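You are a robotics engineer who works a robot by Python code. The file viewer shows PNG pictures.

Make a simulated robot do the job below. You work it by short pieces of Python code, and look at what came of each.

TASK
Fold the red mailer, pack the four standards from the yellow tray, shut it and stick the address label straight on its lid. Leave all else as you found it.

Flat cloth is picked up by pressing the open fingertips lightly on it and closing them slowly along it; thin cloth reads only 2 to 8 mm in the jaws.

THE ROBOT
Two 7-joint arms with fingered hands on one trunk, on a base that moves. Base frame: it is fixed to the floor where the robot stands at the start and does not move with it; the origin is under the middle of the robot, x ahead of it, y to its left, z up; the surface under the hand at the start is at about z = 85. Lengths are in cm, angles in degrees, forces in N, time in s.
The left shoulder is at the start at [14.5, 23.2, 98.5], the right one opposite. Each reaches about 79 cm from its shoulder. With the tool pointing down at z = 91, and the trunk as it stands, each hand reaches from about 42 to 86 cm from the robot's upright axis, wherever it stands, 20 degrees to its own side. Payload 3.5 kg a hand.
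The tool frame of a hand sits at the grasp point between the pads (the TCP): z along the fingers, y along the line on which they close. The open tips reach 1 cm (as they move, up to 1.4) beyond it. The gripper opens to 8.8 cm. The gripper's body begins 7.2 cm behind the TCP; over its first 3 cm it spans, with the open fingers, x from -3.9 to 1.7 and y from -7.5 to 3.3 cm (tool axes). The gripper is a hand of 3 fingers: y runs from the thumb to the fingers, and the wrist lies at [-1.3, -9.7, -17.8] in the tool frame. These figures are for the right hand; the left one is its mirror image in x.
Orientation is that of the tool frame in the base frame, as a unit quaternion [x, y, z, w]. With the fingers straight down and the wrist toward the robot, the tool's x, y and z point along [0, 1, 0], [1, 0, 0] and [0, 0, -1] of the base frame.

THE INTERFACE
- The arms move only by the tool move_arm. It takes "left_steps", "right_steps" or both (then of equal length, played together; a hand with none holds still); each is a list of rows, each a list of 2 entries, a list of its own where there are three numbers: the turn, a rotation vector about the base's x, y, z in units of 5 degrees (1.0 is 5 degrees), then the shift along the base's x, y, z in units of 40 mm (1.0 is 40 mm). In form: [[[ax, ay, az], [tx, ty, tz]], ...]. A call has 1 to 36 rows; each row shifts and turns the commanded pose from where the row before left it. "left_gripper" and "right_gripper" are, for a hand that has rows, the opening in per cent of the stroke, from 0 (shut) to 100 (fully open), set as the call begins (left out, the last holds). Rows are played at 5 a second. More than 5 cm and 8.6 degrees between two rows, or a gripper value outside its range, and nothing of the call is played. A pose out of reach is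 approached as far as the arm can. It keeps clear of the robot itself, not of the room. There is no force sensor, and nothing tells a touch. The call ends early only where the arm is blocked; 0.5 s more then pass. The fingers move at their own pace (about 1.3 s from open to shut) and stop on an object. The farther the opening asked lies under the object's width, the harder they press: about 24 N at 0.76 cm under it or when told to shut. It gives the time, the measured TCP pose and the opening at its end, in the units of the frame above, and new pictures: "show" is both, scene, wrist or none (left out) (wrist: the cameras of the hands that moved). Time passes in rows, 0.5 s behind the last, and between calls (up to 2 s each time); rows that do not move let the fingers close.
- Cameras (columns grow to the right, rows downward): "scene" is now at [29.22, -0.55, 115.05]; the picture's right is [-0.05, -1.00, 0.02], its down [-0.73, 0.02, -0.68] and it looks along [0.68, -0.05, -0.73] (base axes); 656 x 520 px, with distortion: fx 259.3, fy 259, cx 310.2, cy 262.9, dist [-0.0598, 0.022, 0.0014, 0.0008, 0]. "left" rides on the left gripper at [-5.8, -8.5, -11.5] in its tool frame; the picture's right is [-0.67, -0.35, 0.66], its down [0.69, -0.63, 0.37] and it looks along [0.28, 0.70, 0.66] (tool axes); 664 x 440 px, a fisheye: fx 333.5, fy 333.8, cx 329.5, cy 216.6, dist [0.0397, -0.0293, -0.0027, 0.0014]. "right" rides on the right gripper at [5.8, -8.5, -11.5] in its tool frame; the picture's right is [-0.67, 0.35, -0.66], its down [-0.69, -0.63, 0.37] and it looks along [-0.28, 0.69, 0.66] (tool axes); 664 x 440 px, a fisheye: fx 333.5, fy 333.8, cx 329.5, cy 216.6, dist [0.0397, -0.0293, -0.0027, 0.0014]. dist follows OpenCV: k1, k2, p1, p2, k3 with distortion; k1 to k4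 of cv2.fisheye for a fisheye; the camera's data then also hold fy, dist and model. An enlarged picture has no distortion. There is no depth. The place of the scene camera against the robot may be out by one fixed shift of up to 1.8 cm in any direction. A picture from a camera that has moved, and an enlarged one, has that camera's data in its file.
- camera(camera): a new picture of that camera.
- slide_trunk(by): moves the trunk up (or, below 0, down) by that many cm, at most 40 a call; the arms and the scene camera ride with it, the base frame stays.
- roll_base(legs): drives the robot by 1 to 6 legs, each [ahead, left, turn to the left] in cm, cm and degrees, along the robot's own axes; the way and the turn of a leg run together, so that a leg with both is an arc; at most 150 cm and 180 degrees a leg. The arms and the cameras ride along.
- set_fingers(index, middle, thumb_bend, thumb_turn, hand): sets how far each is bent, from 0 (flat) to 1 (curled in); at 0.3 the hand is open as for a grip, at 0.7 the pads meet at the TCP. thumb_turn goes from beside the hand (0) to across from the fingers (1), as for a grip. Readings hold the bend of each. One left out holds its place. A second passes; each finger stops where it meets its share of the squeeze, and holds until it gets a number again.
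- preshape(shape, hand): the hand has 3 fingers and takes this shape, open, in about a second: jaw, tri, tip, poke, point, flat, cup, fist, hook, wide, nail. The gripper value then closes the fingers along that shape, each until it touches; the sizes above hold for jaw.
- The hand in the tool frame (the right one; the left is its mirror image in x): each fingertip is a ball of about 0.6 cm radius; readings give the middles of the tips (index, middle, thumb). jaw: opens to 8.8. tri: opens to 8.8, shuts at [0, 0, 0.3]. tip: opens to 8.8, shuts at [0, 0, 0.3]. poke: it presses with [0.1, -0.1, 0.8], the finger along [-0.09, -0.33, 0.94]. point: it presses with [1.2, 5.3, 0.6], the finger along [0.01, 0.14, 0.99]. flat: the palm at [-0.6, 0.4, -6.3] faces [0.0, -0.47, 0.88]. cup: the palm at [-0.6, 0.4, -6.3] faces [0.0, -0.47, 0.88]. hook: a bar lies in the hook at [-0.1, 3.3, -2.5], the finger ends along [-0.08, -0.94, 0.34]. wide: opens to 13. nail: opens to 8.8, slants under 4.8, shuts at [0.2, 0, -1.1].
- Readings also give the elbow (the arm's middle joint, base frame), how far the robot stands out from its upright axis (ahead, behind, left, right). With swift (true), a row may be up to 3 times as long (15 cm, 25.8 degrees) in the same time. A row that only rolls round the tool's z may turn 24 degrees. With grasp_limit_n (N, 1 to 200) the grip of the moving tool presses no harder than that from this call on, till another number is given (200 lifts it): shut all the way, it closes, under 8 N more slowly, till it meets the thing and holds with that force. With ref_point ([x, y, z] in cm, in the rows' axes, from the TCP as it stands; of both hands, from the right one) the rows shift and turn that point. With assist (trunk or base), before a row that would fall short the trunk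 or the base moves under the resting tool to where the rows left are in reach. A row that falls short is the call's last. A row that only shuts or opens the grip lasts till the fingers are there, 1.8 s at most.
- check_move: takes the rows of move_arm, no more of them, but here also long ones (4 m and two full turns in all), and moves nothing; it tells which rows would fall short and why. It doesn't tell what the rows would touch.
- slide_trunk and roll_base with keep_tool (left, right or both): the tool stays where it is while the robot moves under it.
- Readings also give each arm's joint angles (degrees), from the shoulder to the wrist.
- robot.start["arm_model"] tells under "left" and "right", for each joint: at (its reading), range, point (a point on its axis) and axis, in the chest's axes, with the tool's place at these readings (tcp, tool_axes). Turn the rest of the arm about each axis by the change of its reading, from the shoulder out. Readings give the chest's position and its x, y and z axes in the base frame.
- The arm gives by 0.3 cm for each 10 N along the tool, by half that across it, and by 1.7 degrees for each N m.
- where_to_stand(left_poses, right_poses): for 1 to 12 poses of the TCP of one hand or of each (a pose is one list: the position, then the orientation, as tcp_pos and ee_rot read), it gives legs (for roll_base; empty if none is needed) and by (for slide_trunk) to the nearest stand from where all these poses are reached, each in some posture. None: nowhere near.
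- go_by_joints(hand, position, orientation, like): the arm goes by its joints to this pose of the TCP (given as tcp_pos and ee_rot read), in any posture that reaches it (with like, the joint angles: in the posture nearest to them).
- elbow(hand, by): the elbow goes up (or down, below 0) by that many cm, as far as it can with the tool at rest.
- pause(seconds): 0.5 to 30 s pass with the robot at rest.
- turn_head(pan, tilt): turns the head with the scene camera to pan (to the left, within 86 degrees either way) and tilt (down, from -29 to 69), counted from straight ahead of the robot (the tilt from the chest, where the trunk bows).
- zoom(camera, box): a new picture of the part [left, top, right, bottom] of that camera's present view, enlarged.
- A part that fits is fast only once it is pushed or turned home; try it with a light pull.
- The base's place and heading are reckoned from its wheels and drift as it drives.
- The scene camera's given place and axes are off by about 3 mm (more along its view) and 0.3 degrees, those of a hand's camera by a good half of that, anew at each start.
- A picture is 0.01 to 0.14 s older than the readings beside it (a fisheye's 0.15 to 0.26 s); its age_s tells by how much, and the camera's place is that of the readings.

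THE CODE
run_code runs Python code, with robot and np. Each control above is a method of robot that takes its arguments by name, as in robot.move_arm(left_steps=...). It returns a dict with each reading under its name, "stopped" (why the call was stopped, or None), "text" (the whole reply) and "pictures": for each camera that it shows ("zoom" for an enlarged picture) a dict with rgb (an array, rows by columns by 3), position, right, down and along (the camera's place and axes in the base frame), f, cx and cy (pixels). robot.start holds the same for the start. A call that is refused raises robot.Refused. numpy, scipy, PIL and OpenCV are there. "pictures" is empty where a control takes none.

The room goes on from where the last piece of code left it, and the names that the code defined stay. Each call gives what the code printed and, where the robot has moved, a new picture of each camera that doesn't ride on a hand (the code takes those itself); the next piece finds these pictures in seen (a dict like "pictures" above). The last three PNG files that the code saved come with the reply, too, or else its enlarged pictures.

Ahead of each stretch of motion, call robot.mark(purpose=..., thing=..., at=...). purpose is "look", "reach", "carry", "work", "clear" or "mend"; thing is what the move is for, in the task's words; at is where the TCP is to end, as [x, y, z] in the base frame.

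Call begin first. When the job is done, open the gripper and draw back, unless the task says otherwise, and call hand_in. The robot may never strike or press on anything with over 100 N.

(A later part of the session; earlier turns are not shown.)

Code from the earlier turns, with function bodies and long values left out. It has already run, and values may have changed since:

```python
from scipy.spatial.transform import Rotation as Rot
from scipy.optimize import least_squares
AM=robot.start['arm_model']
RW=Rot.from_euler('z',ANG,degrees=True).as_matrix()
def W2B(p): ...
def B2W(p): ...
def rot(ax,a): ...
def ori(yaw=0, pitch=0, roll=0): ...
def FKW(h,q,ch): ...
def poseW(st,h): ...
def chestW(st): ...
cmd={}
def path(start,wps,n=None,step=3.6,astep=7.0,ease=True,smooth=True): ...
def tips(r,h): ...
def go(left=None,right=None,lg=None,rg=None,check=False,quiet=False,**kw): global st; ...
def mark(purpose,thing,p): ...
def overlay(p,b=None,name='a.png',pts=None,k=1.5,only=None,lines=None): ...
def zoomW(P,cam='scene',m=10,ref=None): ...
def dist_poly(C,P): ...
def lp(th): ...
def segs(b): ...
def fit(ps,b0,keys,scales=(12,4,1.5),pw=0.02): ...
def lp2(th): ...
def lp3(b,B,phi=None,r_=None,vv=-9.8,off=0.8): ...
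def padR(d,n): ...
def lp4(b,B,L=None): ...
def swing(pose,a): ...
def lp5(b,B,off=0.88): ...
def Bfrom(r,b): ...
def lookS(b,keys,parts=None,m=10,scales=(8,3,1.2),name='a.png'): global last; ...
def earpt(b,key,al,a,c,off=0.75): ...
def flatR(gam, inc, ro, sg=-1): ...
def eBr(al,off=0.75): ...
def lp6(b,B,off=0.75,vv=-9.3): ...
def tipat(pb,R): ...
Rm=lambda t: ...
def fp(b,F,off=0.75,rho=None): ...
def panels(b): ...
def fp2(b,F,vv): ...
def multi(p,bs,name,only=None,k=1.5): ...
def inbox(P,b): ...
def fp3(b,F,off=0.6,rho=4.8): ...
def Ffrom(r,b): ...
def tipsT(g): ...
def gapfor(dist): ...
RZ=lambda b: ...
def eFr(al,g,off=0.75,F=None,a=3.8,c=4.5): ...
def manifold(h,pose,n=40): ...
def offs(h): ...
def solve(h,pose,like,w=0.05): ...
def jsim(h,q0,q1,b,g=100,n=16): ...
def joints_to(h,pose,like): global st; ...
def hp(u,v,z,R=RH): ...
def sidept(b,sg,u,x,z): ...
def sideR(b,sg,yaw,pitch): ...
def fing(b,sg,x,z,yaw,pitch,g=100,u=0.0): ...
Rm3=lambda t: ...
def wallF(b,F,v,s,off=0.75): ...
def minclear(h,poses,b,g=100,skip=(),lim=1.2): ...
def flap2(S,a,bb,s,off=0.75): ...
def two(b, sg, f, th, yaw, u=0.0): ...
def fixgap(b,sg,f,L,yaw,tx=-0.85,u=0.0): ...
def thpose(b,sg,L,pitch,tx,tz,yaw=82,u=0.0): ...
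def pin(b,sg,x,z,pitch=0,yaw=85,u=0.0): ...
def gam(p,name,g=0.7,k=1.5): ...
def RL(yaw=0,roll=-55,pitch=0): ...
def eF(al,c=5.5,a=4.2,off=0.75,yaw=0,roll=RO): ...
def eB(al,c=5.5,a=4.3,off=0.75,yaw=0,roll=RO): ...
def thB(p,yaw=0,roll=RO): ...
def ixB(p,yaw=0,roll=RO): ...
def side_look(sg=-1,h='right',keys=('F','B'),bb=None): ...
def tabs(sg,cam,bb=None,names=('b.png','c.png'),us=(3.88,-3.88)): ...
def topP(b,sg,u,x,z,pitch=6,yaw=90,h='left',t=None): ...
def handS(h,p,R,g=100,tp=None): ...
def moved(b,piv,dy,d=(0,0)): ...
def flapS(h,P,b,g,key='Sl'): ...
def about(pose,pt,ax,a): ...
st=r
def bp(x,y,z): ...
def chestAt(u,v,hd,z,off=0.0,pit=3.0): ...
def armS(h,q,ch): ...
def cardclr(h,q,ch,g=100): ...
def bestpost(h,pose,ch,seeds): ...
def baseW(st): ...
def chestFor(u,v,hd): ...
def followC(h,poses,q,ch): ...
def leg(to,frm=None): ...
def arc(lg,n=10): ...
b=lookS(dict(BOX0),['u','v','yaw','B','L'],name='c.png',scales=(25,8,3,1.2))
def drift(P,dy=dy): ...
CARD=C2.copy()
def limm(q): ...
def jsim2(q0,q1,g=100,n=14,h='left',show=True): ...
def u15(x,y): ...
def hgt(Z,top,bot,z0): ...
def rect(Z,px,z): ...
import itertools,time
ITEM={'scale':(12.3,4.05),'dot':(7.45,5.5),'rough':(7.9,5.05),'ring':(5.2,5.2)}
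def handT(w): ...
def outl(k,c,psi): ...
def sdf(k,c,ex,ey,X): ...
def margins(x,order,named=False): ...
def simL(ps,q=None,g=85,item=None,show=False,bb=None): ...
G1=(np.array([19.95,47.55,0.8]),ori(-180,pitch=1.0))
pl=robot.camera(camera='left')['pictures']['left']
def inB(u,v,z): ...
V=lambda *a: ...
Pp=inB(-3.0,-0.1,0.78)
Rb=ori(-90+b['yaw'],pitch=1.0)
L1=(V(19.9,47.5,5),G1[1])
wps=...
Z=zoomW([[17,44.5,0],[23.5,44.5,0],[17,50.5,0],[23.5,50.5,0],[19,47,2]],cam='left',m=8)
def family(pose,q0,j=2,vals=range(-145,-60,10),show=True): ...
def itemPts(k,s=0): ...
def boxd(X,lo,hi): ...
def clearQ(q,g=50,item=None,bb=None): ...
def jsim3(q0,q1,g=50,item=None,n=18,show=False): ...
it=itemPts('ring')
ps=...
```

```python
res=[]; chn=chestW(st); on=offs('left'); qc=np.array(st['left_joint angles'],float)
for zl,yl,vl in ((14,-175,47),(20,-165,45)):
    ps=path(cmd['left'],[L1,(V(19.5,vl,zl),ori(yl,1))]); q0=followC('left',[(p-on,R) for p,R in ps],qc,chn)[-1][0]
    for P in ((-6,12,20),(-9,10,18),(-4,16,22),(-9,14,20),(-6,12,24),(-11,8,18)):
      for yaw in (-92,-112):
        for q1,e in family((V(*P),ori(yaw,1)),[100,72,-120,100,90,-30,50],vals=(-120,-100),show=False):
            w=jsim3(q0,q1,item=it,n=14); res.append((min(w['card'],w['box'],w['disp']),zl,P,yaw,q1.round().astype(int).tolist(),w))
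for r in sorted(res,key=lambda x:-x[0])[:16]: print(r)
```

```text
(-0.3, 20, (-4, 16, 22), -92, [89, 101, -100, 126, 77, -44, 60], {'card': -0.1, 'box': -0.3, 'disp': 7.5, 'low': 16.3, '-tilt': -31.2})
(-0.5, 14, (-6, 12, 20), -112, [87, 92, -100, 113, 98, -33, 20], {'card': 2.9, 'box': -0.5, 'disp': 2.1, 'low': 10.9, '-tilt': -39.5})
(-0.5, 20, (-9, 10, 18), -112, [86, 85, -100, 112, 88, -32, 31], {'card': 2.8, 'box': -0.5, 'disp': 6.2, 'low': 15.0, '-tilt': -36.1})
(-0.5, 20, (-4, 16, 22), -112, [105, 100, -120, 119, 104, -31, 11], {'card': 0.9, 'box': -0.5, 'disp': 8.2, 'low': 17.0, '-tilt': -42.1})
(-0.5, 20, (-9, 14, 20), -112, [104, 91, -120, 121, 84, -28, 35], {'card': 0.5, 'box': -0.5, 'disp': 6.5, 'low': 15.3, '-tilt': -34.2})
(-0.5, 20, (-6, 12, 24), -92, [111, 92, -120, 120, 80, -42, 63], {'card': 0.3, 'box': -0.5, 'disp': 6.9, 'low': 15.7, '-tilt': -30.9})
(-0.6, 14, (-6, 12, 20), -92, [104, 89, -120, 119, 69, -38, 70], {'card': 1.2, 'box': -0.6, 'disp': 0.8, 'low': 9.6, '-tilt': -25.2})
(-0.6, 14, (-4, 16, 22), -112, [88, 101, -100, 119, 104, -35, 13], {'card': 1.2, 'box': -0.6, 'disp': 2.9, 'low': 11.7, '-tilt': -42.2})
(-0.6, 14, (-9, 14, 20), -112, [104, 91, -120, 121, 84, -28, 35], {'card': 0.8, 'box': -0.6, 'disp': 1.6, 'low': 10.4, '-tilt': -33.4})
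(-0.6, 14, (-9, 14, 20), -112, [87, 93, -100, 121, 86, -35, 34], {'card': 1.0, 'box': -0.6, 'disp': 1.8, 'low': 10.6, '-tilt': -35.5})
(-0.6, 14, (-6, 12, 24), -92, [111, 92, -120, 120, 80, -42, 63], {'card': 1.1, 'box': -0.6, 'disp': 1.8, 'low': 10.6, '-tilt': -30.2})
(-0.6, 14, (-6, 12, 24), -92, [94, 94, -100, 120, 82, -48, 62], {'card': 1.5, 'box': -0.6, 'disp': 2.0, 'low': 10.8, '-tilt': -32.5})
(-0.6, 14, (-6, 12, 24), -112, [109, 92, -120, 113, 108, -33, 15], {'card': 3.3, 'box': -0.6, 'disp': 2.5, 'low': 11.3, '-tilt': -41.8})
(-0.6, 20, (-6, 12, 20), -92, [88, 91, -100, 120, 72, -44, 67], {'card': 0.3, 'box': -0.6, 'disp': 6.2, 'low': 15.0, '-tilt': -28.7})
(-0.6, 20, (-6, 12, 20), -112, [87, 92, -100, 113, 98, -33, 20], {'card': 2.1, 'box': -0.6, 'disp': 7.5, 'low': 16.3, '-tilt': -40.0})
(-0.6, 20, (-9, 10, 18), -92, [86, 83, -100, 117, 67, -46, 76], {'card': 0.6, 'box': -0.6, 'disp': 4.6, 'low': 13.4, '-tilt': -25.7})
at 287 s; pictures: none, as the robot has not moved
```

```python
def simC(ps,q0,item=None,g=50,show=False):
    qs=followC('left',[(p-on,R) for p,R in ps],q0,chn); W_={'dq':0}; q=q0
    for i,(qq,e) in enumerate(qs):
        d,p,R=clearQ(qq,g,item); W_['dq']=max(W_['dq'],round(float(np.abs(qq-q).max()))); q=qq; d['-e']=-e
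        if p[2]<9.5: d.pop('box')
        if show: print(i,p.round(),qq.round(),{k:round(float(v),1) for k,v in d.items()})
        for k,v in d.items(): W_[k]=round(float(min(W_.get(k,99),v)),1)
    return W_,q
res=[]
ps=path(cmd['left'],[L1,(V(19.5,47,16),ori(-175,1))]); q0=followC('left',[(p-on,R) for p,R in ps],qc,chn)[-1][0]; print(q0.round())
for P in ((12,24,24),(8,22,26),(14,26,27)):
  for yaw in (-100,-125):
    via=(V(*P),ori(yaw,1))
    for seed in ([85,110,-95,105,110,-45,10],[85,110,-95,105,-60,45,130]):
      for q1,e in family(via,seed,j=0,vals=(75,95),show=False):
        if e>0.1: continue
        w=jsim3(q0,q1,item=it,n=12)
        w2,qe=simC(path(via,[(V(1,16,24),ori(-98,1)),(V(-5,6,18),ori(-92,1)),(Pp+[0,0.3,8],Rb),(Pp,Rb)]),q1,it)
        print(P,yaw,q1.round(),w,'|',w2,qe.round())
```

```text
[ 23. 114. -80.  75. -48.  99.  -3.]
(12, 24, 24) -100 [ 75. 120. -94. 107. 137. -40. -23.] {'card': 6.3, 'box': 8.6, 'disp': 6.5, 'low': 14.7, '-tilt': -55.3} | {'dq': 14, 'card': 2.4, 'box': 2.5, 'disp': 14.2, 'low': -0.3, '-e': -0.0} [ 62.  55. -87.  72.  61. -31.  59.]
(12, 24, 24) -100 [  95.  120. -111.  106.  132.  -43.  -19.] {'card': 6.3, 'box': 8.6, 'disp': 6.6, 'low': 14.7, '-tilt': -55.4} | {'dq': 13, 'card': 4.6, 'box': 2.5, 'disp': 14.2, 'low': -0.3, '-e': -0.0} [  69.   54. -101.   72.   59.  -25.   67.]
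(12, 24, 24) -100 [ 75. 120. -94. 107. -63.  40. 137.] {'card': 6.3, 'box': 8.6, 'disp': 5.6, 'low': 14.3, '-tilt': -16.5} | {'dq': 60, 'card': 6.1, 'box': 3.0, 'disp': 14.2, 'low': -0.3, '-e': -3.1} [  86.   46. -135.   71.   24.  -11.  120.]
(12, 24, 24) -100 [  95.  120. -111.  106.  -70.   43.  139.] {'card': 6.3, 'box': 8.6, 'disp': 5.8, 'low': 14.4, '-tilt': -17.4} | {'dq': 60, 'card': 6.1, 'box': 3.0, 'disp': 14.2, 'low': -0.3, '-e': -3.1} [  86.   46. -135.   71.   24.  -11.  120.]
(12, 24, 24) -125 [ 75. 114. -94.  95. 162. -59. -54.] {'card': 6.4, 'box': 8.4, 'disp': 6.1, 'low': 14.5, '-tilt': -63.6} | {'dq': 24, 'card': 2.5, 'box': 3.6, 'disp': 14.2, 'low': -0.3, '-e': -0.0} [ 62.  55. -88.  72.  61. -31.  59.]
(12, 24, 24) -125 [  95.  114. -113.   94.  160.  -60.  -53.] {'card': 6.4, 'box': 8.4, 'disp': 6.1, 'low': 14.5, '-tilt': -63.7} | {'dq': 22, 'card': 4.7, 'box': 3.6, 'disp': 14.2, 'low': -0.3, '-e': -0.0} [  70.   54. -102.   72.   58.  -24.   68.]
(12, 24, 24) -125 [ 75. 114. -94.  95. -49.  59.  94.] {'card': 5.6, 'box': 8.4, 'disp': 6.3, 'low': 14.9, '-tilt': -6.1} | {'dq': 57, 'card': 6.1, 'box': 2.9, 'disp': 14.2, 'low': -0.3, '-e': -3.1} [  86.   46. -135.   71.   22.  -11.  122.]
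(12, 24, 24) -125 [  95.  114. -113.   94.  -53.   60.   95.] {'card': 5.7, 'box': 8.4, 'disp': 6.3, 'low': 14.9, '-tilt': -6.3} | {'dq': 56, 'card': 6.1, 'box': 2.9, 'disp': 14.2, 'low': -0.3, '-e': -3.1} [  86.   46. -135.   71.   22.  -11.  122.]
(8, 22, 26) -100 [ 75. 119. -88. 113. 127. -41.  -7.] {'card': 5.9, 'box': 7.4, 'disp': 6.4, 'low': 14.6, '-tilt': -52.1} | {'dq': 13, 'card': 2.3, 'box': 3.4, 'disp': 16.1, 'low': -0.3, '-e': -0.0} [ 61.  55. -86.  72.  61. -31.  58.]
(8, 22, 26) -100 [  95.  119. -106.  113.  123.  -45.   -4.] {'card': 5.9, 'box': 7.4, 'disp': 6.4, 'low': 14.6, '-tilt': -52.3} | {'dq': 11, 'card': 4.4, 'box': 3.4, 'disp': 16.3, 'low': -0.3, '-e': -0.0} [  69.   54. -100.   72.   59.  -25.   67.]
(8, 22, 26) -100 [ 75. 119. -88. 113. -75.  41. 152.] {'card': 4.8, 'box': 7.4, 'disp': 5.6, 'low': 14.2, '-tilt': -19.3} | {'dq': 62, 'card': 6.6, 'box': 2.9, 'disp': 16.3, 'low': -0.3, '-e': -3.1} [  86.   46. -135.   71.   23.  -11.  120.]
(8, 22, 26) -100 [  95.  119. -106.  113.  -80.   45.  153.] {'card': 4.8, 'box': 7.4, 'disp': 5.7, 'low': 14.3, '-tilt': -19.8} | {'dq': 59, 'card': 6.6, 'box': 2.9, 'disp': 16.3, 'low': -0.3, '-e': -3.1} [  86.   46. -135.   71.   23.  -11.  120.]
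(8, 22, 26) -125 [ 75. 114. -88. 101. 155. -57. -43.] {'card': 6.1, 'box': 7.3, 'disp': 6.1, 'low': 14.5, '-tilt': -61.5} | {'dq': 20, 'card': 2.2, 'box': 3.6, 'disp': 16.1, 'low': -0.3, '-e': -0.0} [ 61.  55. -86.  72.  61. -32.  58.]
(8, 22, 26) -125 [  95.  114. -107.  101.  152.  -58.  -42.] {'card': 6.1, 'box': 7.3, 'disp': 6.1, 'low': 14.5, '-tilt': -61.4} | {'dq': 19, 'card': 4.5, 'box': 3.6, 'disp': 16.3, 'low': -0.3, '-e': -0.0} [  69.   54. -100.   72.   59.  -25.   67.]
(8, 22, 26) -125 [ 75. 114. -88. 101. -55.  57. 106.] {'card': 4.0, 'box': 7.2, 'disp': 6.2, 'low': 14.8, '-tilt': -7.5} | {'dq': 60, 'card': 6.4, 'box': 2.8, 'disp': 16.3, 'low': -0.3, '-e': -3.1} [  86.   46. -135.   71.   22.  -11.  122.]
(8, 22, 26) -125 [  95.  114. -107.  101.  -58.   58.  107.] {'card': 4.1, 'box': 7.3, 'disp': 6.2, 'low': 14.8, '-tilt': -7.6} | {'dq': 56, 'card': 6.4, 'box': 2.8, 'disp': 16.3, 'low': -0.3, '-e': -3.1} [  86.   46. -135.   71.   22.  -11.  122.]
(14, 26, 27) -100 [ 75. 124. -91. 104. 144. -47. -26.] {'card': 6.2, 'box': 12.7, 'disp': 6.8, 'low': 15.0, '-tilt': -58.7} | {'dq': 12, 'card': 2.0, 'box': 3.4, 'disp': 16.0, 'low': -0.3, '-e': -0.0} [ 60.  55. -84.  72.  61. -32.  57.]
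(14, 26, 27) -100 [  95.  124. -107.  104.  138.  -52.  -21.] {'card': 6.2, 'box': 12.7, 'disp': 6.8, 'low': 15.0, '-tilt': -59.2} | {'dq': 11, 'card': 4.2, 'box': 3.4, 'disp': 16.4, 'low': -0.3, '-e': -0.0} [ 68.  55. -99.  72.  59. -26.  66.]
(14, 26, 27) -100 [ 75. 124. -91. 104. -60.  47. 129.] {'card': 6.2, 'box': 12.7, 'disp': 7.1, 'low': 15.0, '-tilt': -14.5} | {'dq': 67, 'card': 5.3, 'box': 2.9, 'disp': 16.4, 'low': -0.3, '-e': -3.1} [  86.   46. -135.   71.   23.  -11.  120.]
(14, 26, 27) -100 [  95.  124. -107.  104.  -70.   52.  132.] {'card': 6.2, 'box': 12.7, 'disp': 7.4, 'low': 15.0, '-tilt': -15.6} | {'dq': 59, 'card': 5.3, 'box': 2.9, 'disp': 16.4, 'low': -0.3, '-e': -3.1} [  86.   46. -135.   71.   23.  -11.  120.]
(14, 26, 27) -125 [  95.  118. -109.   92.  162.  -69.  -50.] {'card': 6.2, 'box': 12.5, 'disp': 6.3, 'low': 14.8, '-tilt': -66.1} | {'dq': 21, 'card': 4.3, 'box': 3.5, 'disp': 16.4, 'low': -0.3, '-e': -0.0} [ 68.  54. -99.  72.  59. -25.  66.]
(14, 26, 27) -125 [ 75. 117. -92.  92. -51.  67.  90.] {'card': 6.2, 'box': 12.5, 'disp': 7.3, 'low': 15.0, '-tilt': -5.6} | {'dq': 60, 'card': 5.3, 'box': 2.9, 'disp': 16.4, 'low': -0.3, '-e': -3.1} [  86.   46. -135.   71.   23.  -11.  120.]
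(14, 26, 27) -125 [  95.  118. -109.   92.  -56.   69.   92.] {'card': 6.2, 'box': 12.5, 'disp': 7.4, 'low': 15.0, '-tilt': -6.0} | {'dq': 59, 'card': 5.3, 'box': 2.9, 'disp': 16.4, 'low': -0.3, '-e': -3.1} [  86.   46. -135.   71.   23.  -11.  120.]
at 287 s; pictures: none, as the robot has not moved
```

```python
res=[]; t0=time.time()
HV=[]
for P in (Pp*[1,1,0]+[0,0,11],Pp*[1,1,0]+[-1,3,14]):
    for q2,e in family((P,Rb),[96,61,-125,85,71,-21,71],vals=(-125,),show=False): HV.append((P,q2))
for P in ((4,21,27),(0,20,27),(0,18,30),(-3,18,27),(3,19,31)):
  for yaw in (-115,-135):
    via=(V(*P),ori(yaw,1))
    for q1,e in family(via,[85,110,-95,105,-60,45,110],j=0,vals=(70,100),show=False):
        if e>0.1: continue
        w=jsim3(q0,q1,item=it,n=12)
        for P2,q2 in HV:
            w2=jsim3(q1,q2,item=it,n=12); res.append((min(w['card'],w['box'],w['disp'],w2['card'],w2['box']),P,yaw,q1.round().astype(int).tolist(),P2.round().tolist(),w,w2))
for r in sorted(res,key=lambda x:-x[0])[:10]: print(r)
print(time.time()-t0)
```

```text
(3.1, (3, 19, 31), -115, [70, 113, -70, 110, -71, 55, 139], [-6.0, -0.0, 11.0], {'card': 3.1, 'box': 7.2, 'disp': 6.2, 'low': 14.8, '-tilt': -13.0}, {'card': 10.0, 'box': 3.5, 'disp': 22.4, 'low': 10.0, '-tilt': -31.4})
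(3.1, (3, 19, 31), -115, [70, 113, -70, 110, -71, 55, 139], [-7.0, 3.0, 14.0], {'card': 3.1, 'box': 7.2, 'disp': 6.2, 'low': 14.8, '-tilt': -13.0}, {'card': 10.2, 'box': 5.9, 'disp': 22.4, 'low': 13.0, '-tilt': -31.9})
(3.1, (3, 19, 31), -115, [100, 113, -100, 110, -75, 57, 140], [-6.0, -0.0, 11.0], {'card': 3.1, 'box': 7.1, 'disp': 6.2, 'low': 14.8, '-tilt': -13.1}, {'card': 10.2, 'box': 3.7, 'disp': 22.4, 'low': 10.0, '-tilt': -26.8})
(3.1, (3, 19, 31), -115, [100, 113, -100, 110, -75, 57, 140], [-7.0, 3.0, 14.0], {'card': 3.1, 'box': 7.1, 'disp': 6.2, 'low': 14.8, '-tilt': -13.1}, {'card': 10.2, 'box': 5.9, 'disp': 22.4, 'low': 13.0, '-tilt': -28.2})
(2.8, (4, 21, 27), -115, [70, 115, -79, 113, -66, 47, 135], [-7.0, 3.0, 14.0], {'card': 2.8, 'box': 6.1, 'disp': 5.8, 'low': 14.5, '-tilt': -13.4}, {'card': 6.9, 'box': 4.2, 'disp': 18.0, 'low': 13.0, '-tilt': -28.3})
(2.7, (4, 21, 27), -115, [100, 116, -108, 112, -72, 50, 136], [-7.0, 3.0, 14.0], {'card': 2.7, 'box': 6.1, 'disp': 5.7, 'low': 14.4, '-tilt': -14.0}, {'card': 6.9, 'box': 4.8, 'disp': 18.0, 'low': 13.0, '-tilt': -25.1})
(2.6, (3, 19, 31), -135, [70, 108, -70, 101, -63, 69, 108], [-6.0, -0.0, 11.0], {'card': 2.6, 'box': 7.4, 'disp': 6.4, 'low': 15.0, '-tilt': -5.6}, {'card': 10.3, 'box': 3.0, 'disp': 22.4, 'low': 10.0, '-tilt': -31.5})
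(2.6, (3, 19, 31), -135, [70, 108, -70, 101, -63, 69, 108], [-7.0, 3.0, 14.0], {'card': 2.6, 'box': 7.4, 'disp': 6.4, 'low': 15.0, '-tilt': -5.6}, {'card': 10.4, 'box': 5.8, 'disp': 22.4, 'low': 13.0, '-tilt': -31.6})
(2.6, (3, 19, 31), -135, [100, 108, -102, 101, -62, 68, 107], [-6.0, -0.0, 11.0], {'card': 2.6, 'box': 7.3, 'disp': 6.3, 'low': 14.9, '-tilt': -5.2}, {'card': 10.4, 'box': 3.7, 'disp': 22.4, 'low': 10.0, '-tilt': -26.6})
(2.6, (3, 19, 31), -135, [100, 108, -102, 101, -62, 68, 107], [-7.0, 3.0, 14.0], {'card': 2.6, 'box': 7.3, 'disp': 6.3, 'low': 14.9, '-tilt': -5.2}, {'card': 10.4, 'box': 5.7, 'disp': 22.4, 'low': 13.0, '-tilt': -27.4})
8.117309093475342
at 287 s; pictures: none, as the robot has not moved
```

```python
res=[]
HP=Pp*[1,1,0]+[0,0.5,12]; q2=family((HP,Rb),[96,61,-125,85,71,-21,71],vals=(-125,),show=False)[0][0]
for zl in (14,20):
  ps=path(cmd['left'],[L1,(V(19.7,47.3,zl),ori(-175,1))]); q0=followC('left',[(p-on,R) for p,R in ps],qc,chn)[-1][0]
  for P in ((3,19,31),(5,18,31),(5,17,32),(3,17,33),(6,19,30),(7,18,32)):
    for yaw in (-112,-125):
      via=(V(*P),ori(yaw,1))
      for q1,e in family(via,[85,110,-95,105,-60,45,110],j=0,vals=(90,),show=False):
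        if e>0.1: continue
        w=jsim3(q0,q1,item=it,n=16); w2=jsim3(q1,q2,item=it,n=16); res.append((min(w['card'],w['box'],w['disp'],w2['card'],w2['box']+0.6),zl,P,yaw,q1.round().astype(int).tolist(),w,w2))
for r in sorted(res,key=lambda x:-x[0])[:10]: print(r)
print(simC(path((HP,Rb),[(Pp+[0,0.2,5],Rb),(Pp,Rb)]),q2,it,show=True))
```

```text
(4.5, 14, (5, 17, 32), -112, [90, 110, -89, 104, -74, 58, 140], {'card': 4.5, 'box': 5.7, 'disp': 4.5, 'low': 12.9, '-tilt': -13.1}, {'card': 12.2, 'box': 4.3, 'disp': 23.4, 'low': 11.0, '-tilt': -29.1})
(4.5, 14, (5, 17, 32), -125, [90, 107, -90, 98, -66, 66, 118], {'card': 4.5, 'box': 5.8, 'disp': 4.7, 'low': 13.0, '-tilt': -7.7}, {'card': 12.3, 'box': 4.1, 'disp': 23.3, 'low': 11.0, '-tilt': -29.0})
(4.4, 20, (5, 17, 32), -112, [90, 110, -89, 104, -74, 58, 140], {'card': 4.4, 'box': 5.8, 'disp': 8.9, 'low': 17.7, '-tilt': -13.8}, {'card': 12.2, 'box': 4.3, 'disp': 23.4, 'low': 11.0, '-tilt': -29.1})
(4.3, 14, (5, 18, 31), -112, [90, 111, -91, 106, -73, 56, 140], {'card': 4.3, 'box': 5.9, 'disp': 4.5, 'low': 12.9, '-tilt': -13.4}, {'card': 10.9, 'box': 3.9, 'disp': 22.2, 'low': 11.0, '-tilt': -28.4})
(4.2, 14, (5, 18, 31), -125, [90, 109, -92, 100, -65, 64, 118], {'card': 4.2, 'box': 6.1, 'disp': 4.7, 'low': 13.0, '-tilt': -7.9}, {'card': 11.0, 'box': 3.7, 'disp': 22.1, 'low': 11.0, '-tilt': -28.2})
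(4.2, 14, (7, 18, 32), -112, [90, 111, -90, 101, -72, 60, 134], {'card': 5.2, 'box': 6.7, 'disp': 4.8, 'low': 13.0, '-tilt': -12.2}, {'card': 11.4, 'box': 3.6, 'disp': 22.8, 'low': 11.0, '-tilt': -28.9})
(4.2, 20, (5, 18, 31), -112, [90, 111, -91, 106, -73, 56, 140], {'card': 4.2, 'box': 5.9, 'disp': 8.8, 'low': 17.6, '-tilt': -14.1}, {'card': 10.9, 'box': 3.9, 'disp': 22.2, 'low': 11.0, '-tilt': -28.4})
(4.2, 20, (7, 18, 32), -112, [90, 111, -90, 101, -72, 60, 134], {'card': 4.9, 'box': 6.7, 'disp': 9.2, 'low': 18.0, '-tilt': -12.8}, {'card': 11.4, 'box': 3.6, 'disp': 22.8, 'low': 11.0, '-tilt': -28.9})
(4.1, 20, (5, 17, 32), -125, [90, 107, -90, 98, -66, 66, 118], {'card': 4.1, 'box': 5.9, 'disp': 9.2, 'low': 18.0, '-tilt': -8.2}, {'card': 12.3, 'box': 4.1, 'disp': 23.3, 'low': 11.0, '-tilt': -29.0})
(4.0, 14, (7, 18, 32), -125, [90, 108, -91, 95, -64, 68, 113], {'card': 5.0, 'box': 6.7, 'disp': 5.0, 'low': 13.0, '-tilt': -7.0}, {'card': 11.4, 'box': 3.4, 'disp': 22.8, 'low': 11.0, '-tilt': -28.8})
0 [-6.  0. 11.] [  93.   61. -124.   85.   66.  -22.   74.] {'card': 12.3, 'box': 3.3, 'disp': 24.2, 'low': 9.6, '-e': -0.0}
1 [-6.  0.  8.] [  88.   59. -121.   82.   61.  -21.   77.] {'card': 10.6, 'disp': 22.3, 'low': 6.7, '-e': -0.0}
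2 [-6. -0.  5.] [  83.   56. -118.   78.   57.  -20.   79.] {'card': 9.0, 'disp': 20.5, 'low': 3.9, '-e': -0.0}
3 [-6. -0.  2.] [  79.   54. -116.   74.   54.  -19.   80.] {'card': 7.6, 'disp': 18.8, 'low': 1.1, '-e': -0.0}
4 [-6. -0.  1.] [  77.   52. -115.   72.   52.  -18.   80.] {'card': 6.9, 'disp': 18.0, 'low': -0.3, '-e': -0.0}
({'dq': 5, 'card': 6.9, 'box': 3.3, 'disp': 18.0, 'low': -0.3, '-e': -0.0}, array([  76.69,   52.18, -115.22,   71.57,   52.18,  -18.15,   80.17]))
at 287 s; pictures: none, as the robot has not moved
```

```python
VIA=(V(5,17,32),ori(-120,1)); QV=np.array([90,108,-90,100,-69,63,126.])
def qnow(): return np.array(st['left_joint angles'],float)
def jgo(pose,like,item=None,g=50,lim=3.0,j=0):
    global chn,on
    q1,e=family(pose,like,j=j,vals=(like[j],),show=False)[0]
    w=jsim3(qnow(),q1,g=g,item=item,n=18); print('plan',q1.round(),round(e,2),w)
    assert e<0.1 and min(w['card'],w['box'],w['disp'])>=lim,'not clear'
    global st
    r=robot.go_by_joints(hand='left',position=W2B(pose[0]).tolist(),orientation=Rot.from_matrix(RW@pose[1]).as_quat().tolist(),like=[float(x) for x in q1])
    st=r; cmd['left']=(np.array(pose[0],float),pose[1]); rep(r); chn=chestW(st); on=offs('left'); return r
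def rep(r=None,h='left'):
    r=r or st; p,R=poseW(r,h); print('  ',h,p.round(2),'err',(p-cmd[h][0]).round(2),'gap',r[h+'_finger_gap'],'q',np.round(r[h+'_joint angles']),'elb',B2W(r[h+'_elbow']).round(),'t',r['t'],r.get('stopped'))
mark('carry','ring gauge standard',Pp)
go(left=path(cmd['left'],[L1,(V(19.7,47.3,15),ori(-175,1))],step=3.0),quiet=True); rep()
assert 4.3<st['left_finger_gap']<5.2
jgo(VIA,QV,it)
assert 4.3<st['left_finger_gap']<5.2
jgo((HP,Rb),[96,61,-125,85,71,-21,71],it,j=2)
b=lookS(b,['u','v','yaw'],name='a.png')
pl=robot.camera(camera='left')['pictures']['left']; overlay(pl,b,'b.png')
```

```text
left [19.75 47.3  14.83] err [ 0.05  0.   -0.17] gap 4.44 q [ 21. 113. -80.  74. -47.  99.  -4.] elb [ 9. 57. 50.] t 289.0 None
plan [ 90. 108. -89. 100. -69.  63. 127.] 0.0 {'card': 4.5, 'box': 5.8, 'disp': 5.3, 'low': 13.7, '-tilt': -9.8}
   left [ 5.1  17.02 31.93] err [ 0.1   0.02 -0.07] gap 4.41 q [ 82. 108. -82. 100. -68.  62. 126.] elb [ 9. 54. 51.] t 291.5 None
plan [  96.   61. -125.   87.   67.  -22.   75.] 0.0 {'card': 11.9, 'box': 4.0, 'disp': 23.2, 'low': 11.0, '-tilt': -29.8}
Traceback (most recent call last):
  File "code176", line 19, in <module>
    jgo((HP,Rb),[96,61,-125,85,71,-21,71],it,j=2)
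    ~~~^^^^^^^^^^^^^^^^^^^^^^^^^^^^^^^^^^^^^^^^^^
  File "code176", line 10, in jgo
    r=robot.go_by_joints(hand='left',position=W2B(pose[0]).tolist(),orientation=Rot.from_matrix(RW@pose[1]).as_quat().tolist(),like=[float(x) for x in q1])
Refused: it found no way there; nothing moved
at 291 s; pictures: scene
```

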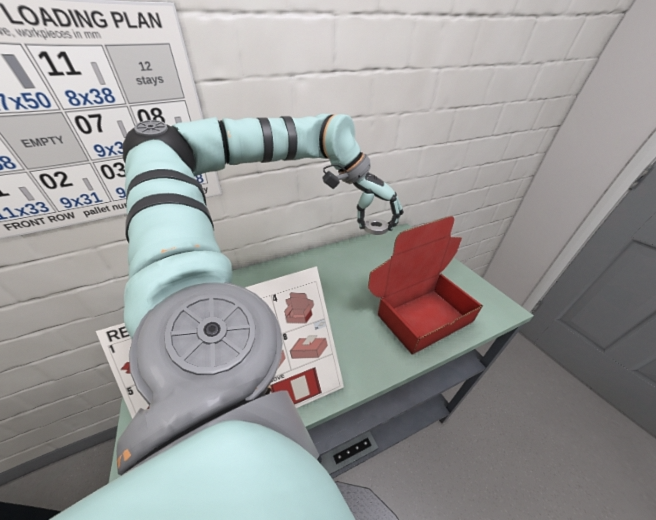

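```python
chn=chestW(st); on=offs('left'); C=[]
for dP in ((-1,2,15),(-2.5,4,18),(-3,6,21)):
    P=Pp*[1,1,0]+dP
    for q3 in (-120,):
        q2,e=family((P,Rb),[96,61,-125,85,71,-21,71],vals=(q3,),show=False)[0]
        w=jsim3(qnow(),q2,item=it); w2,qe=simC(path((P,Rb),[(Pp+[0,0.2,7],Rb),(Pp,Rb)]),q2,it); print(P,q2.round(),w,w2,qe.round()); C.append((P,q2))
# plain rows alternative
for mid in (-125,-140):
    ps=path(cmd['left'],[(V(-4,10,26),ori(mid,1)),(V(-7,3,15),ori(mid,1)),(Pp+[-0.3,0.2,7],ori(-115,1)),(Pp,ori(-110,1))])
    print(simC(ps,qnow(),it,show=(mid==-140)))
```

```text
[-6.68  1.8  15.  ] [  97.   67. -120.   95.   69.  -29.   74.] {'card': 12.3, 'box': 4.6, 'disp': 23.2, 'low': 14.0, '-tilt': -32.2} {'dq': 5, 'card': 6.5, 'box': 3.4, 'disp': 17.9, 'low': -0.3, '-e': -0.0} [  75.   53. -112.   72.   52.  -20.   79.]
[-8.18  3.8  18.  ] [ 102.   71. -120.  103.   70.  -35.   78.] {'card': 12.3, 'box': 5.1, 'disp': 23.2, 'low': 17.0, '-tilt': -33.8} {'dq': 6, 'card': 6.5, 'box': 3.7, 'disp': 17.9, 'low': -0.3, '-e': -0.0} [  75.   53. -112.   72.   52.  -20.   79.]
[-8.68  5.8  21.  ] [ 106.   76. -120.  109.   73.  -39.   77.] {'card': 12.3, 'box': 5.3, 'disp': 23.2, 'low': 20.0, '-tilt': -35.7} {'dq': 6, 'card': 6.4, 'box': 3.9, 'disp': 17.9, 'low': -0.3, '-e': -0.0} [  75.   53. -112.   72.   53.  -20.   78.]
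({'dq': 6, 'card': 2.4, 'box': 1.6, 'disp': 15.3, 'low': -0.3, '-e': -0.0}, array([ 62.18,  54.13, -89.06,  63.68, -81.55,  22.48, 159.01]))
0 [ 3. 16. 31.] [ 82. 106. -81. 101. -69.  62. 127.] {'card': 13.1, 'box': 5.2, 'disp': 23.4, 'low': 30.4, '-e': -0.0}
1 [ 1. 14. 30.] [ 82. 101. -81. 101. -69.  60. 126.] {'card': 14.9, 'box': 4.2, 'disp': 23.7, 'low': 29.1, '-e': -0.0}
2 [-2. 12. 29.] [ 81.  96. -82.  99. -68.  60. 123.] {'card': 15.5, 'box': 4.5, 'disp': 24.0, 'low': 27.5, '-e': -0.0}
3 [-3. 11. 27.] [ 80.  90. -82.  96. -67.  60. 119.] {'card': 15.3, 'box': 5.6, 'disp': 24.2, 'low': 25.7, '-e': -0.0}
4 [-5.  9. 25.] [ 79.  85. -82.  93. -67.  58. 117.] {'card': 14.4, 'box': 6.7, 'disp': 24.4, 'low': 23.6, '-e': -0.0}
5 [-6.  7. 22.] [ 77.  80. -83.  89. -67.  55. 117.] {'card': 12.7, 'box': 4.8, 'disp': 24.6, 'low': 20.9, '-e': -0.0}
6 [-6.  5. 19.] [ 75.  75. -83.  84. -67.  53. 116.] {'card': 10.9, 'box': 3.8, 'disp': 25.0, 'low': 17.9, '-e': -0.0}
7 [-7.  4. 16.] [ 73.  70. -83.  79. -67.  51. 115.] {'card': 9.3, 'box': 2.4, 'disp': 24.2, 'low': 15.1, '-e': -0.0}
8 [-7.  2. 14.] [ 71.  67. -84.  76. -67.  47. 118.] {'card': 8.1, 'box': 0.9, 'disp': 23.4, 'low': 12.9, '-e': -0.0}
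9 [-7.  1. 12.] [ 71.  66. -85.  75. -68.  42. 127.] {'card': 7.4, 'box': 0.3, 'disp': 22.4, 'low': 11.1, '-e': -0.0}
10 [-6.  1. 11.] [ 71.  64. -88.  74. -71.  36. 136.] {'card': 6.8, 'box': 0.4, 'disp': 21.5, 'low': 9.5, '-e': -0.0}
11 [-6.  0.  9.] [ 71.  62. -92.  73. -74.  30. 148.] {'card': 6.3, 'disp': 20.4, 'low': 7.6, '-e': -0.0}
12 [-6. -0.  6.] [ 70.  60. -94.  71. -76.  25. 155.] {'card': 5.3, 'disp': 18.8, 'low': 5.0, '-e': -0.0}
13 [-6. -0.  3.] [ 67.  56. -95.  67. -76.  21. 157.] {'card': 3.9, 'disp': 16.7, 'low': 1.6, '-e': -0.0}
14 [-6. -0.  1.] [ 65.  54. -94.  64. -75.  20. 158.] {'card': 3.1, 'disp': 15.6, 'low': -0.3, '-e': -0.0}
({'dq': 12, 'card': 3.1, 'box': 0.3, 'disp': 15.6, 'low': -0.3, '-e': -0.0}, array([ 64.75,  54.06, -94.23,  63.67, -75.4 ,  19.89, 157.52]))
at 291 s; pictures: none, as the robot has not moved
```

```python
for P,q2 in C:
    try:
        jgo((P,Rb),q2,it,j=2); break
    except robot.Refused as e: print(P,e)
b=lookS(b,['u','v','yaw'],name='a.png')
pl=robot.camera(camera='left')['pictures']['left']; overlay(pl,b,'b.png')
```

```text
plan [  97.   67. -120.   95.   69.  -29.   74.] 0.0 {'card': 12.3, 'box': 4.6, 'disp': 23.2, 'low': 14.0, '-tilt': -32.2}
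[-6.68  1.8  15.  ] it found no way there; nothing moved
plan [ 102.   71. -120.  103.   70.  -35.   78.] 0.0 {'card': 12.3, 'box': 5.1, 'disp': 23.2, 'low': 17.0, '-tilt': -33.8}
[-8.18  3.8  18.  ] it found no way there; nothing moved
plan [ 106.   76. -120.  109.   73.  -39.   77.] 0.0 {'card': 12.3, 'box': 5.3, 'disp': 23.2, 'low': 20.0, '-tilt': -35.7}
[-8.68  5.8  21.  ] it found no way there; nothing moved
fit {'u': -2.67, 'v': -0.03, 'yaw': 1.46} med px 0.73
at 291 s; pictures: scene, a.png, b.png
```

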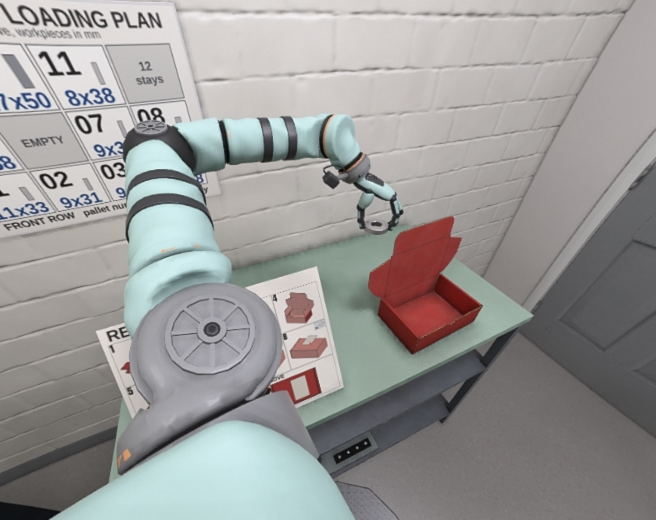

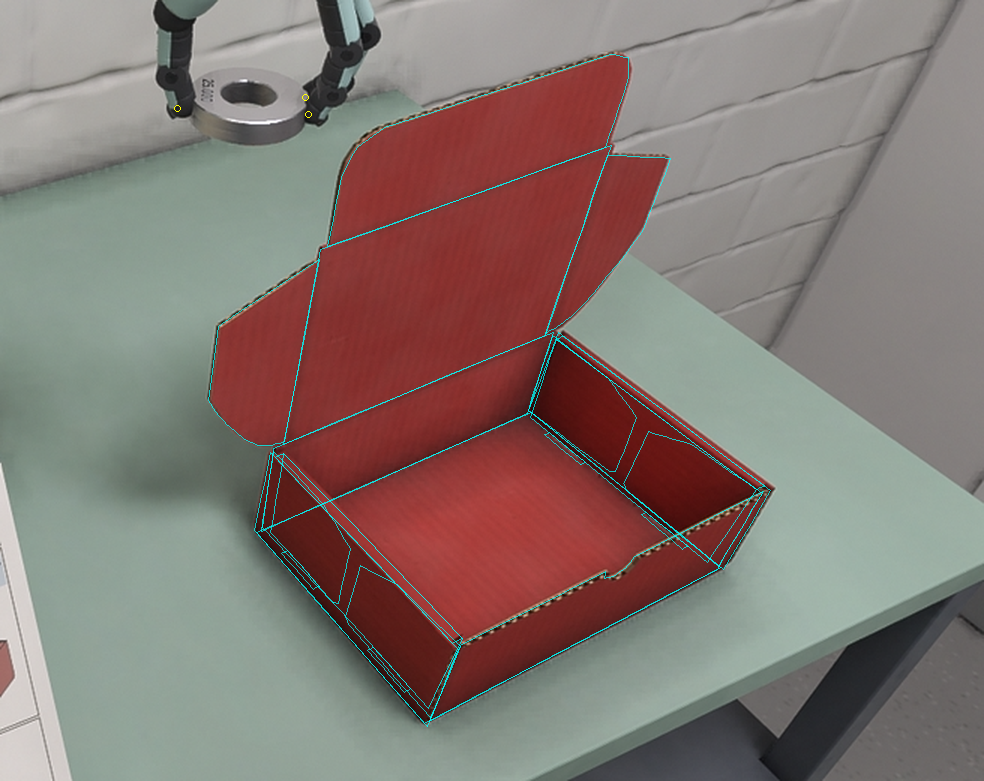

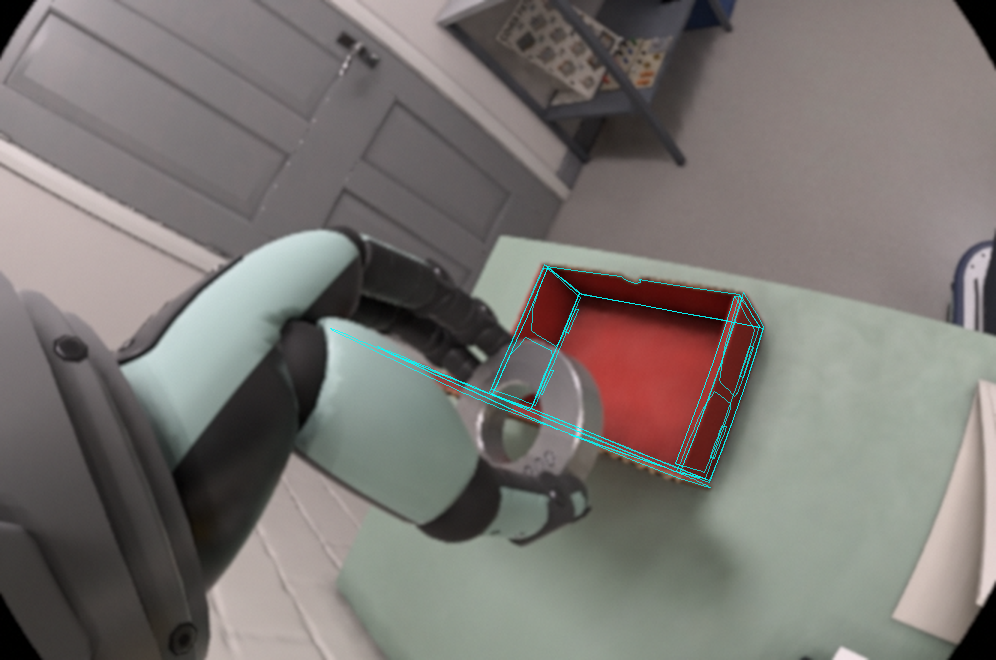

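```python
C=[]
for P in (V(-8,7,25),V(-6,9,29),V(-3,12,32)):
    for q3 in (-112,):
        q2,e=family((P,Rb),[100,80,-115,105,75,-40,70],vals=(q3,),show=False)[0]
        w=jsim3(qnow(),q2,item=it); w2,qe=simC(path((P,Rb),[(Pp+[-1,3,17],Rb),(Pp+[0,0.2,7],Rb),(Pp,Rb)]),q2,it); print(P,q2.round(),w,w2,qe.round())
        if min(w['box'],w['card'])>3 and w2['card']>4.5: C.append((P,q2))
for P,q2 in C:
    try:
        jgo((P,Rb),q2,it,j=2); break
    except robot.Refused as e: print(P,e)
```

```text
[-8.  7. 25.] [ 106.   82. -112.  112.   83.  -47.   70.] {'card': 12.3, 'box': 5.7, 'disp': 23.2, 'low': 24.0, '-tilt': -40.0} {'dq': 5, 'card': 5.6, 'box': 4.5, 'disp': 17.6, 'low': -0.3, '-e': -0.0} [  72.   54. -107.   72.   55.  -22.   73.]
[-6.  9. 29.] [ 111.   89. -112.  114.   92.  -51.   62.] {'card': 12.3, 'box': 5.8, 'disp': 23.2, 'low': 28.0, '-tilt': -43.2} {'dq': 6, 'card': 5.6, 'box': 4.8, 'disp': 17.6, 'low': -0.3, '-e': -0.0} [  72.   54. -107.   72.   55.  -22.   73.]
[-3. 12. 32.] [ 116.   98. -112.  116.  100.  -55.   53.] {'card': 12.3, 'box': 5.8, 'disp': 23.2, 'low': 30.9, '-tilt': -46.2} {'dq': 6, 'card': 5.7, 'box': 5.2, 'disp': 17.6, 'low': -0.3, '-e': -0.0} [  72.   54. -107.   72.   55.  -22.   73.]
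plan [ 106.   82. -112.  112.   83.  -47.   70.] 0.0 {'card': 12.3, 'box': 5.7, 'disp': 23.2, 'low': 24.0, '-tilt': -40.0}
[-8.  7. 25.] it found no way there; nothing moved
plan [ 111.   89. -112.  114.   92.  -51.   62.] 0.0 {'card': 12.3, 'box': 5.8, 'disp': 23.2, 'low': 28.0, '-tilt': -43.2}
[-6.  9. 29.] it found no way there; nothing moved
plan [ 116.   98. -112.  116.  100.  -55.   53.] 0.0 {'card': 12.3, 'box': 5.8, 'disp': 23.2, 'low': 30.9, '-tilt': -46.2}
[-3. 12. 32.] it found no way there; nothing moved
at 291 s; pictures: scene
```

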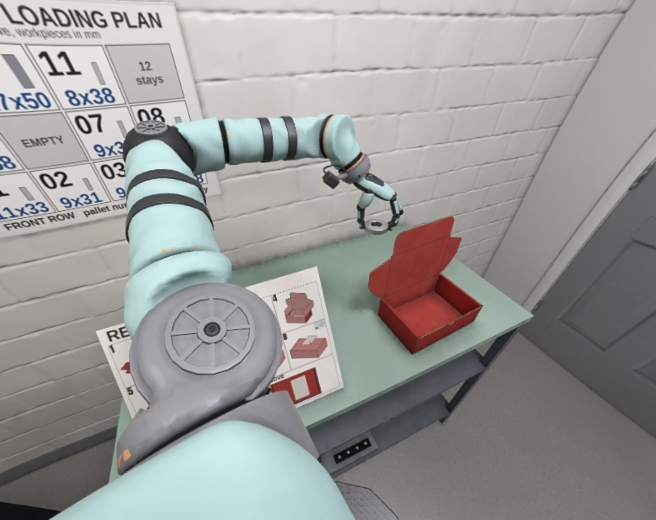

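```python
for yaw,dP,q3 in ((-115,(-0.8,1,12),-135),(-112,(-0.8,1,12),-142),(-120,(-2,2,14),-140),(-108,(-0.5,1,11),-140)):
    P=Pp*[1,1,0]+dP
    q2,e=family((P,ori(yaw,1)),[98,57,-133,77,-20,14,130],vals=(q3,),show=False)[0]
    print(yaw,P,q2.round(),round(e,2),jsim3(qnow(),q2,item=it))
    for ye in (-108,-88):
        ps=path((P,ori(yaw,1)),[(Pp+[0,0.2,6],ori(ye,1)),(Pp,ori(ye,1))],astep=4)
        print('   ',ye,simC(ps,q2,it),minclear('left',ps,b,50,skip=('base',),lim=2.5).get('wrist/L'))
```

```text
-115 [-6.48  0.8  12.  ] [  99.   58. -135.   80.   -6.   14.  114.] 0.0 {'card': 11.6, 'box': 1.5, 'disp': 22.0, 'low': 11.0, '-tilt': -13.1}
    -108 ({'dq': 6, 'card': 7.5, 'box': 1.8, 'disp': 17.1, 'low': -0.3, '-e': -0.0}, array([  79.02,   49.85, -124.1 ,   64.36,   -3.43,    7.72,  113.15])) (1.73, 4)
    -88 ({'dq': 7, 'card': 11.1, 'box': 2.3, 'disp': 19.0, 'low': -0.3, '-e': -0.0}, array([  87.37,   44.32, -138.99,   71.49,   11.94,  -10.96,  135.61])) None
-112 [-6.48  0.8  12.  ] [ 102.   56. -142.   81.   18.   11.   98.] 0.0 {'card': 11.6, 'box': 1.8, 'disp': 22.5, 'low': 11.0, '-tilt': -17.7}
    -108 ({'dq': 5, 'card': 8.2, 'box': 2.1, 'disp': 17.2, 'low': -0.3, '-e': -0.0}, array([  80.92,   48.57, -128.62,   64.27,   18.46,    8.16,   94.28])) (1.73, 4)
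    -88 ({'dq': 7, 'card': 10.0, 'box': 2.7, 'disp': 18.8, 'low': -0.3, '-e': -0.0}, array([  84.66,   46.95, -132.47,   71.65,   28.02,  -12.31,  114.87])) None
-120 [-7.68  1.8  14.  ] [ 104.   59. -140.   83.    5.   17.  100.] 0.0 {'card': 12.3, 'box': 3.0, 'disp': 22.4, 'low': 13.0, '-tilt': -15.0}
    -108 ({'dq': 6, 'card': 8.0, 'box': 1.8, 'disp': 17.2, 'low': -0.3, '-e': -0.0}, array([  80.2 ,   49.08, -126.88,   64.3 ,   10.32,    7.88,  101.31])) (1.73, 5)
    -88 ({'dq': 7, 'card': 10.5, 'box': 3.2, 'disp': 18.9, 'low': -0.3, '-e': -0.0}, array([  85.83,   45.89, -135.21,   71.58,   21.83,  -11.61,  122.93])) None
-108 [-6.18  0.8  11.  ] [ 101.   56. -140.   82.   11.    7.  109.] 0.0 {'card': 11.3, 'box': 1.7, 'disp': 22.4, 'low': 10.0, '-tilt': -16.8}
    -108 ({'dq': 7, 'card': 7.9, 'disp': 17.2, 'low': -0.3, '-e': -0.0}, array([  80.09,   49.16, -126.61,   64.31,    8.98,    7.84,  102.46])) (1.73, 3)
    -88 ({'dq': 7, 'card': 10.5, 'box': 2.7, 'disp': 18.9, 'low': -0.3, '-e': -0.0}, array([  85.87,   45.85, -135.31,   71.58,   21.59,  -11.59,  123.23])) None
at 291 s; pictures: none, as the robot has not moved
```

```python
ok=False
for yaw,dP,q3 in ((-120,(-2,2,14),-138),(-122,(-3,4,17),-132),(-125,(-3,6,22),-128)):
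    P=Pp*[1,1,0]+dP
    try:
        jgo((P,ori(yaw,1)),[104,59,q3,83,-5,17,110],it,j=2,lim=2.8); ok=True; break
    except (robot.Refused,AssertionError) as e: print(P,e)
if ok:
    ps=path(cmd['left'],[(Pp+[0,0.2,7],ori(-92,1)),(Pp,ori(-90,1))],astep=5); print(simC(ps,qnow(),it,show=True)); go(left=ps,check=True)
```

```text
plan [ 103.   59. -138.   83.   -1.   16.  105.] 0.0 {'card': 12.3, 'box': 2.8, 'disp': 22.3, 'low': 13.0, '-tilt': -13.9}
   left [-7.56  1.76 14.16] err [ 0.12 -0.03  0.16] gap 4.38 q [ 104.   60. -139.   84.    1.   17.  103.] elb [-0. 32. 51.] t 294.3 None
0 [-7.  2. 14.] [ 105.   59. -140.   84.    3.   15.  105.] {'card': 15.0, 'box': 3.4, 'disp': 25.4, 'low': 12.9, '-e': -0.0}
1 [-7.  1. 14.] [ 105.   58. -141.   84.    5.   11.  109.] {'card': 15.0, 'box': 3.4, 'disp': 25.1, 'low': 12.5, '-e': -0.0}
2 [-6.  1. 13.] [ 104.   57. -142.   84.    8.    7.  112.] {'card': 14.8, 'box': 3.3, 'disp': 24.6, 'low': 11.6, '-e': -0.0}
3 [-6.  1. 12.] [ 103.   55. -143.   83.   11.    3.  115.] {'card': 14.5, 'box': 3.4, 'disp': 24.0, 'low': 10.5, '-e': -0.0}
4 [-6.  0. 10.] [ 102.   54. -143.   83.   15.   -1.  119.] {'card': 14.1, 'box': 2.8, 'disp': 23.3, 'low': 9.1, '-e': -0.0}
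5 [-6.  0.  9.] [ 100.   52. -143.   82.   18.   -5.  122.] {'card': 13.8, 'disp': 22.6, 'low': 7.5, '-e': -0.0}
6 [-6. -0.  6.] [  97.   50. -141.   80.   20.   -8.  124.] {'card': 13.0, 'disp': 21.5, 'low': 5.4, '-e': -0.0}
7 [-6. -0.  3.] [  90.   48. -137.   75.   18.  -10.  124.] {'card': 11.2, 'disp': 19.7, 'low': 1.8, '-e': -0.0}
8 [-6. -0.  1.] [  86.   47. -135.   72.   17.  -10.  124.] {'card': 10.3, 'disp': 18.7, 'low': -0.3, '-e': -0.0}
({'dq': 7, 'card': 10.3, 'box': 2.8, 'disp': 18.7, 'low': -0.3, '-e': -0.0}, array([  86.03,   46.61, -135.1 ,   71.69,   17.46,   -9.91,  124.37]))
9 rows: every row is in reach
left fingertips at the last pose, as now bent (base frame): [[42.7, -4.8, 86.1], [44.0, -5.5, 86.1], [45.4, 0.2, 86.0]]
at 294 s; pictures: scene
```

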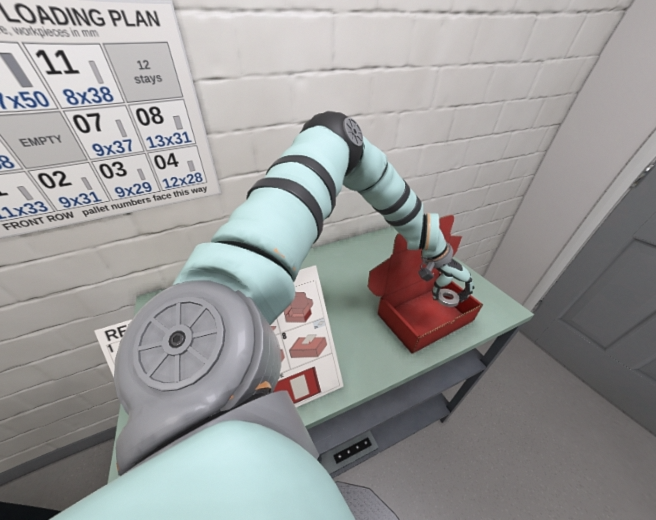

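```python
Pp=inB(-2.9,0.1,0.72); Rp=ori(-94,1)
ps=path(cmd['left'],[(Pp+[0,0.2,7],ori(-97,1)),(Pp+[0,0,1.2],Rp)],astep=6)+[(Pp+[0,0,0.4],Rp),(Pp,Rp)]
go(left=ps,quiet=True); rep(); print(tips(st,'left'))
Z=zoomW([Pp+[-4,-4,-1],Pp+[4,-4,-1],Pp+[-4,4,-1],Pp+[4,4,-1]],cam='left',m=8); gam(Z,'a.png',0.7,1.3)
```

```text
left [-5.48 -0.07  0.86] err [ 0.1  -0.07  0.14] gap 4.38 q [  84.   48. -132.   71.   16.   -6.  117.] elb [-2. 28. 41.] t 296.5 None
[[-6.19 -2.89  0.62]
 [-4.79 -3.02  0.66]
 [-5.38  2.89  0.6 ]]
at 297 s; pictures: scene, a.png
```

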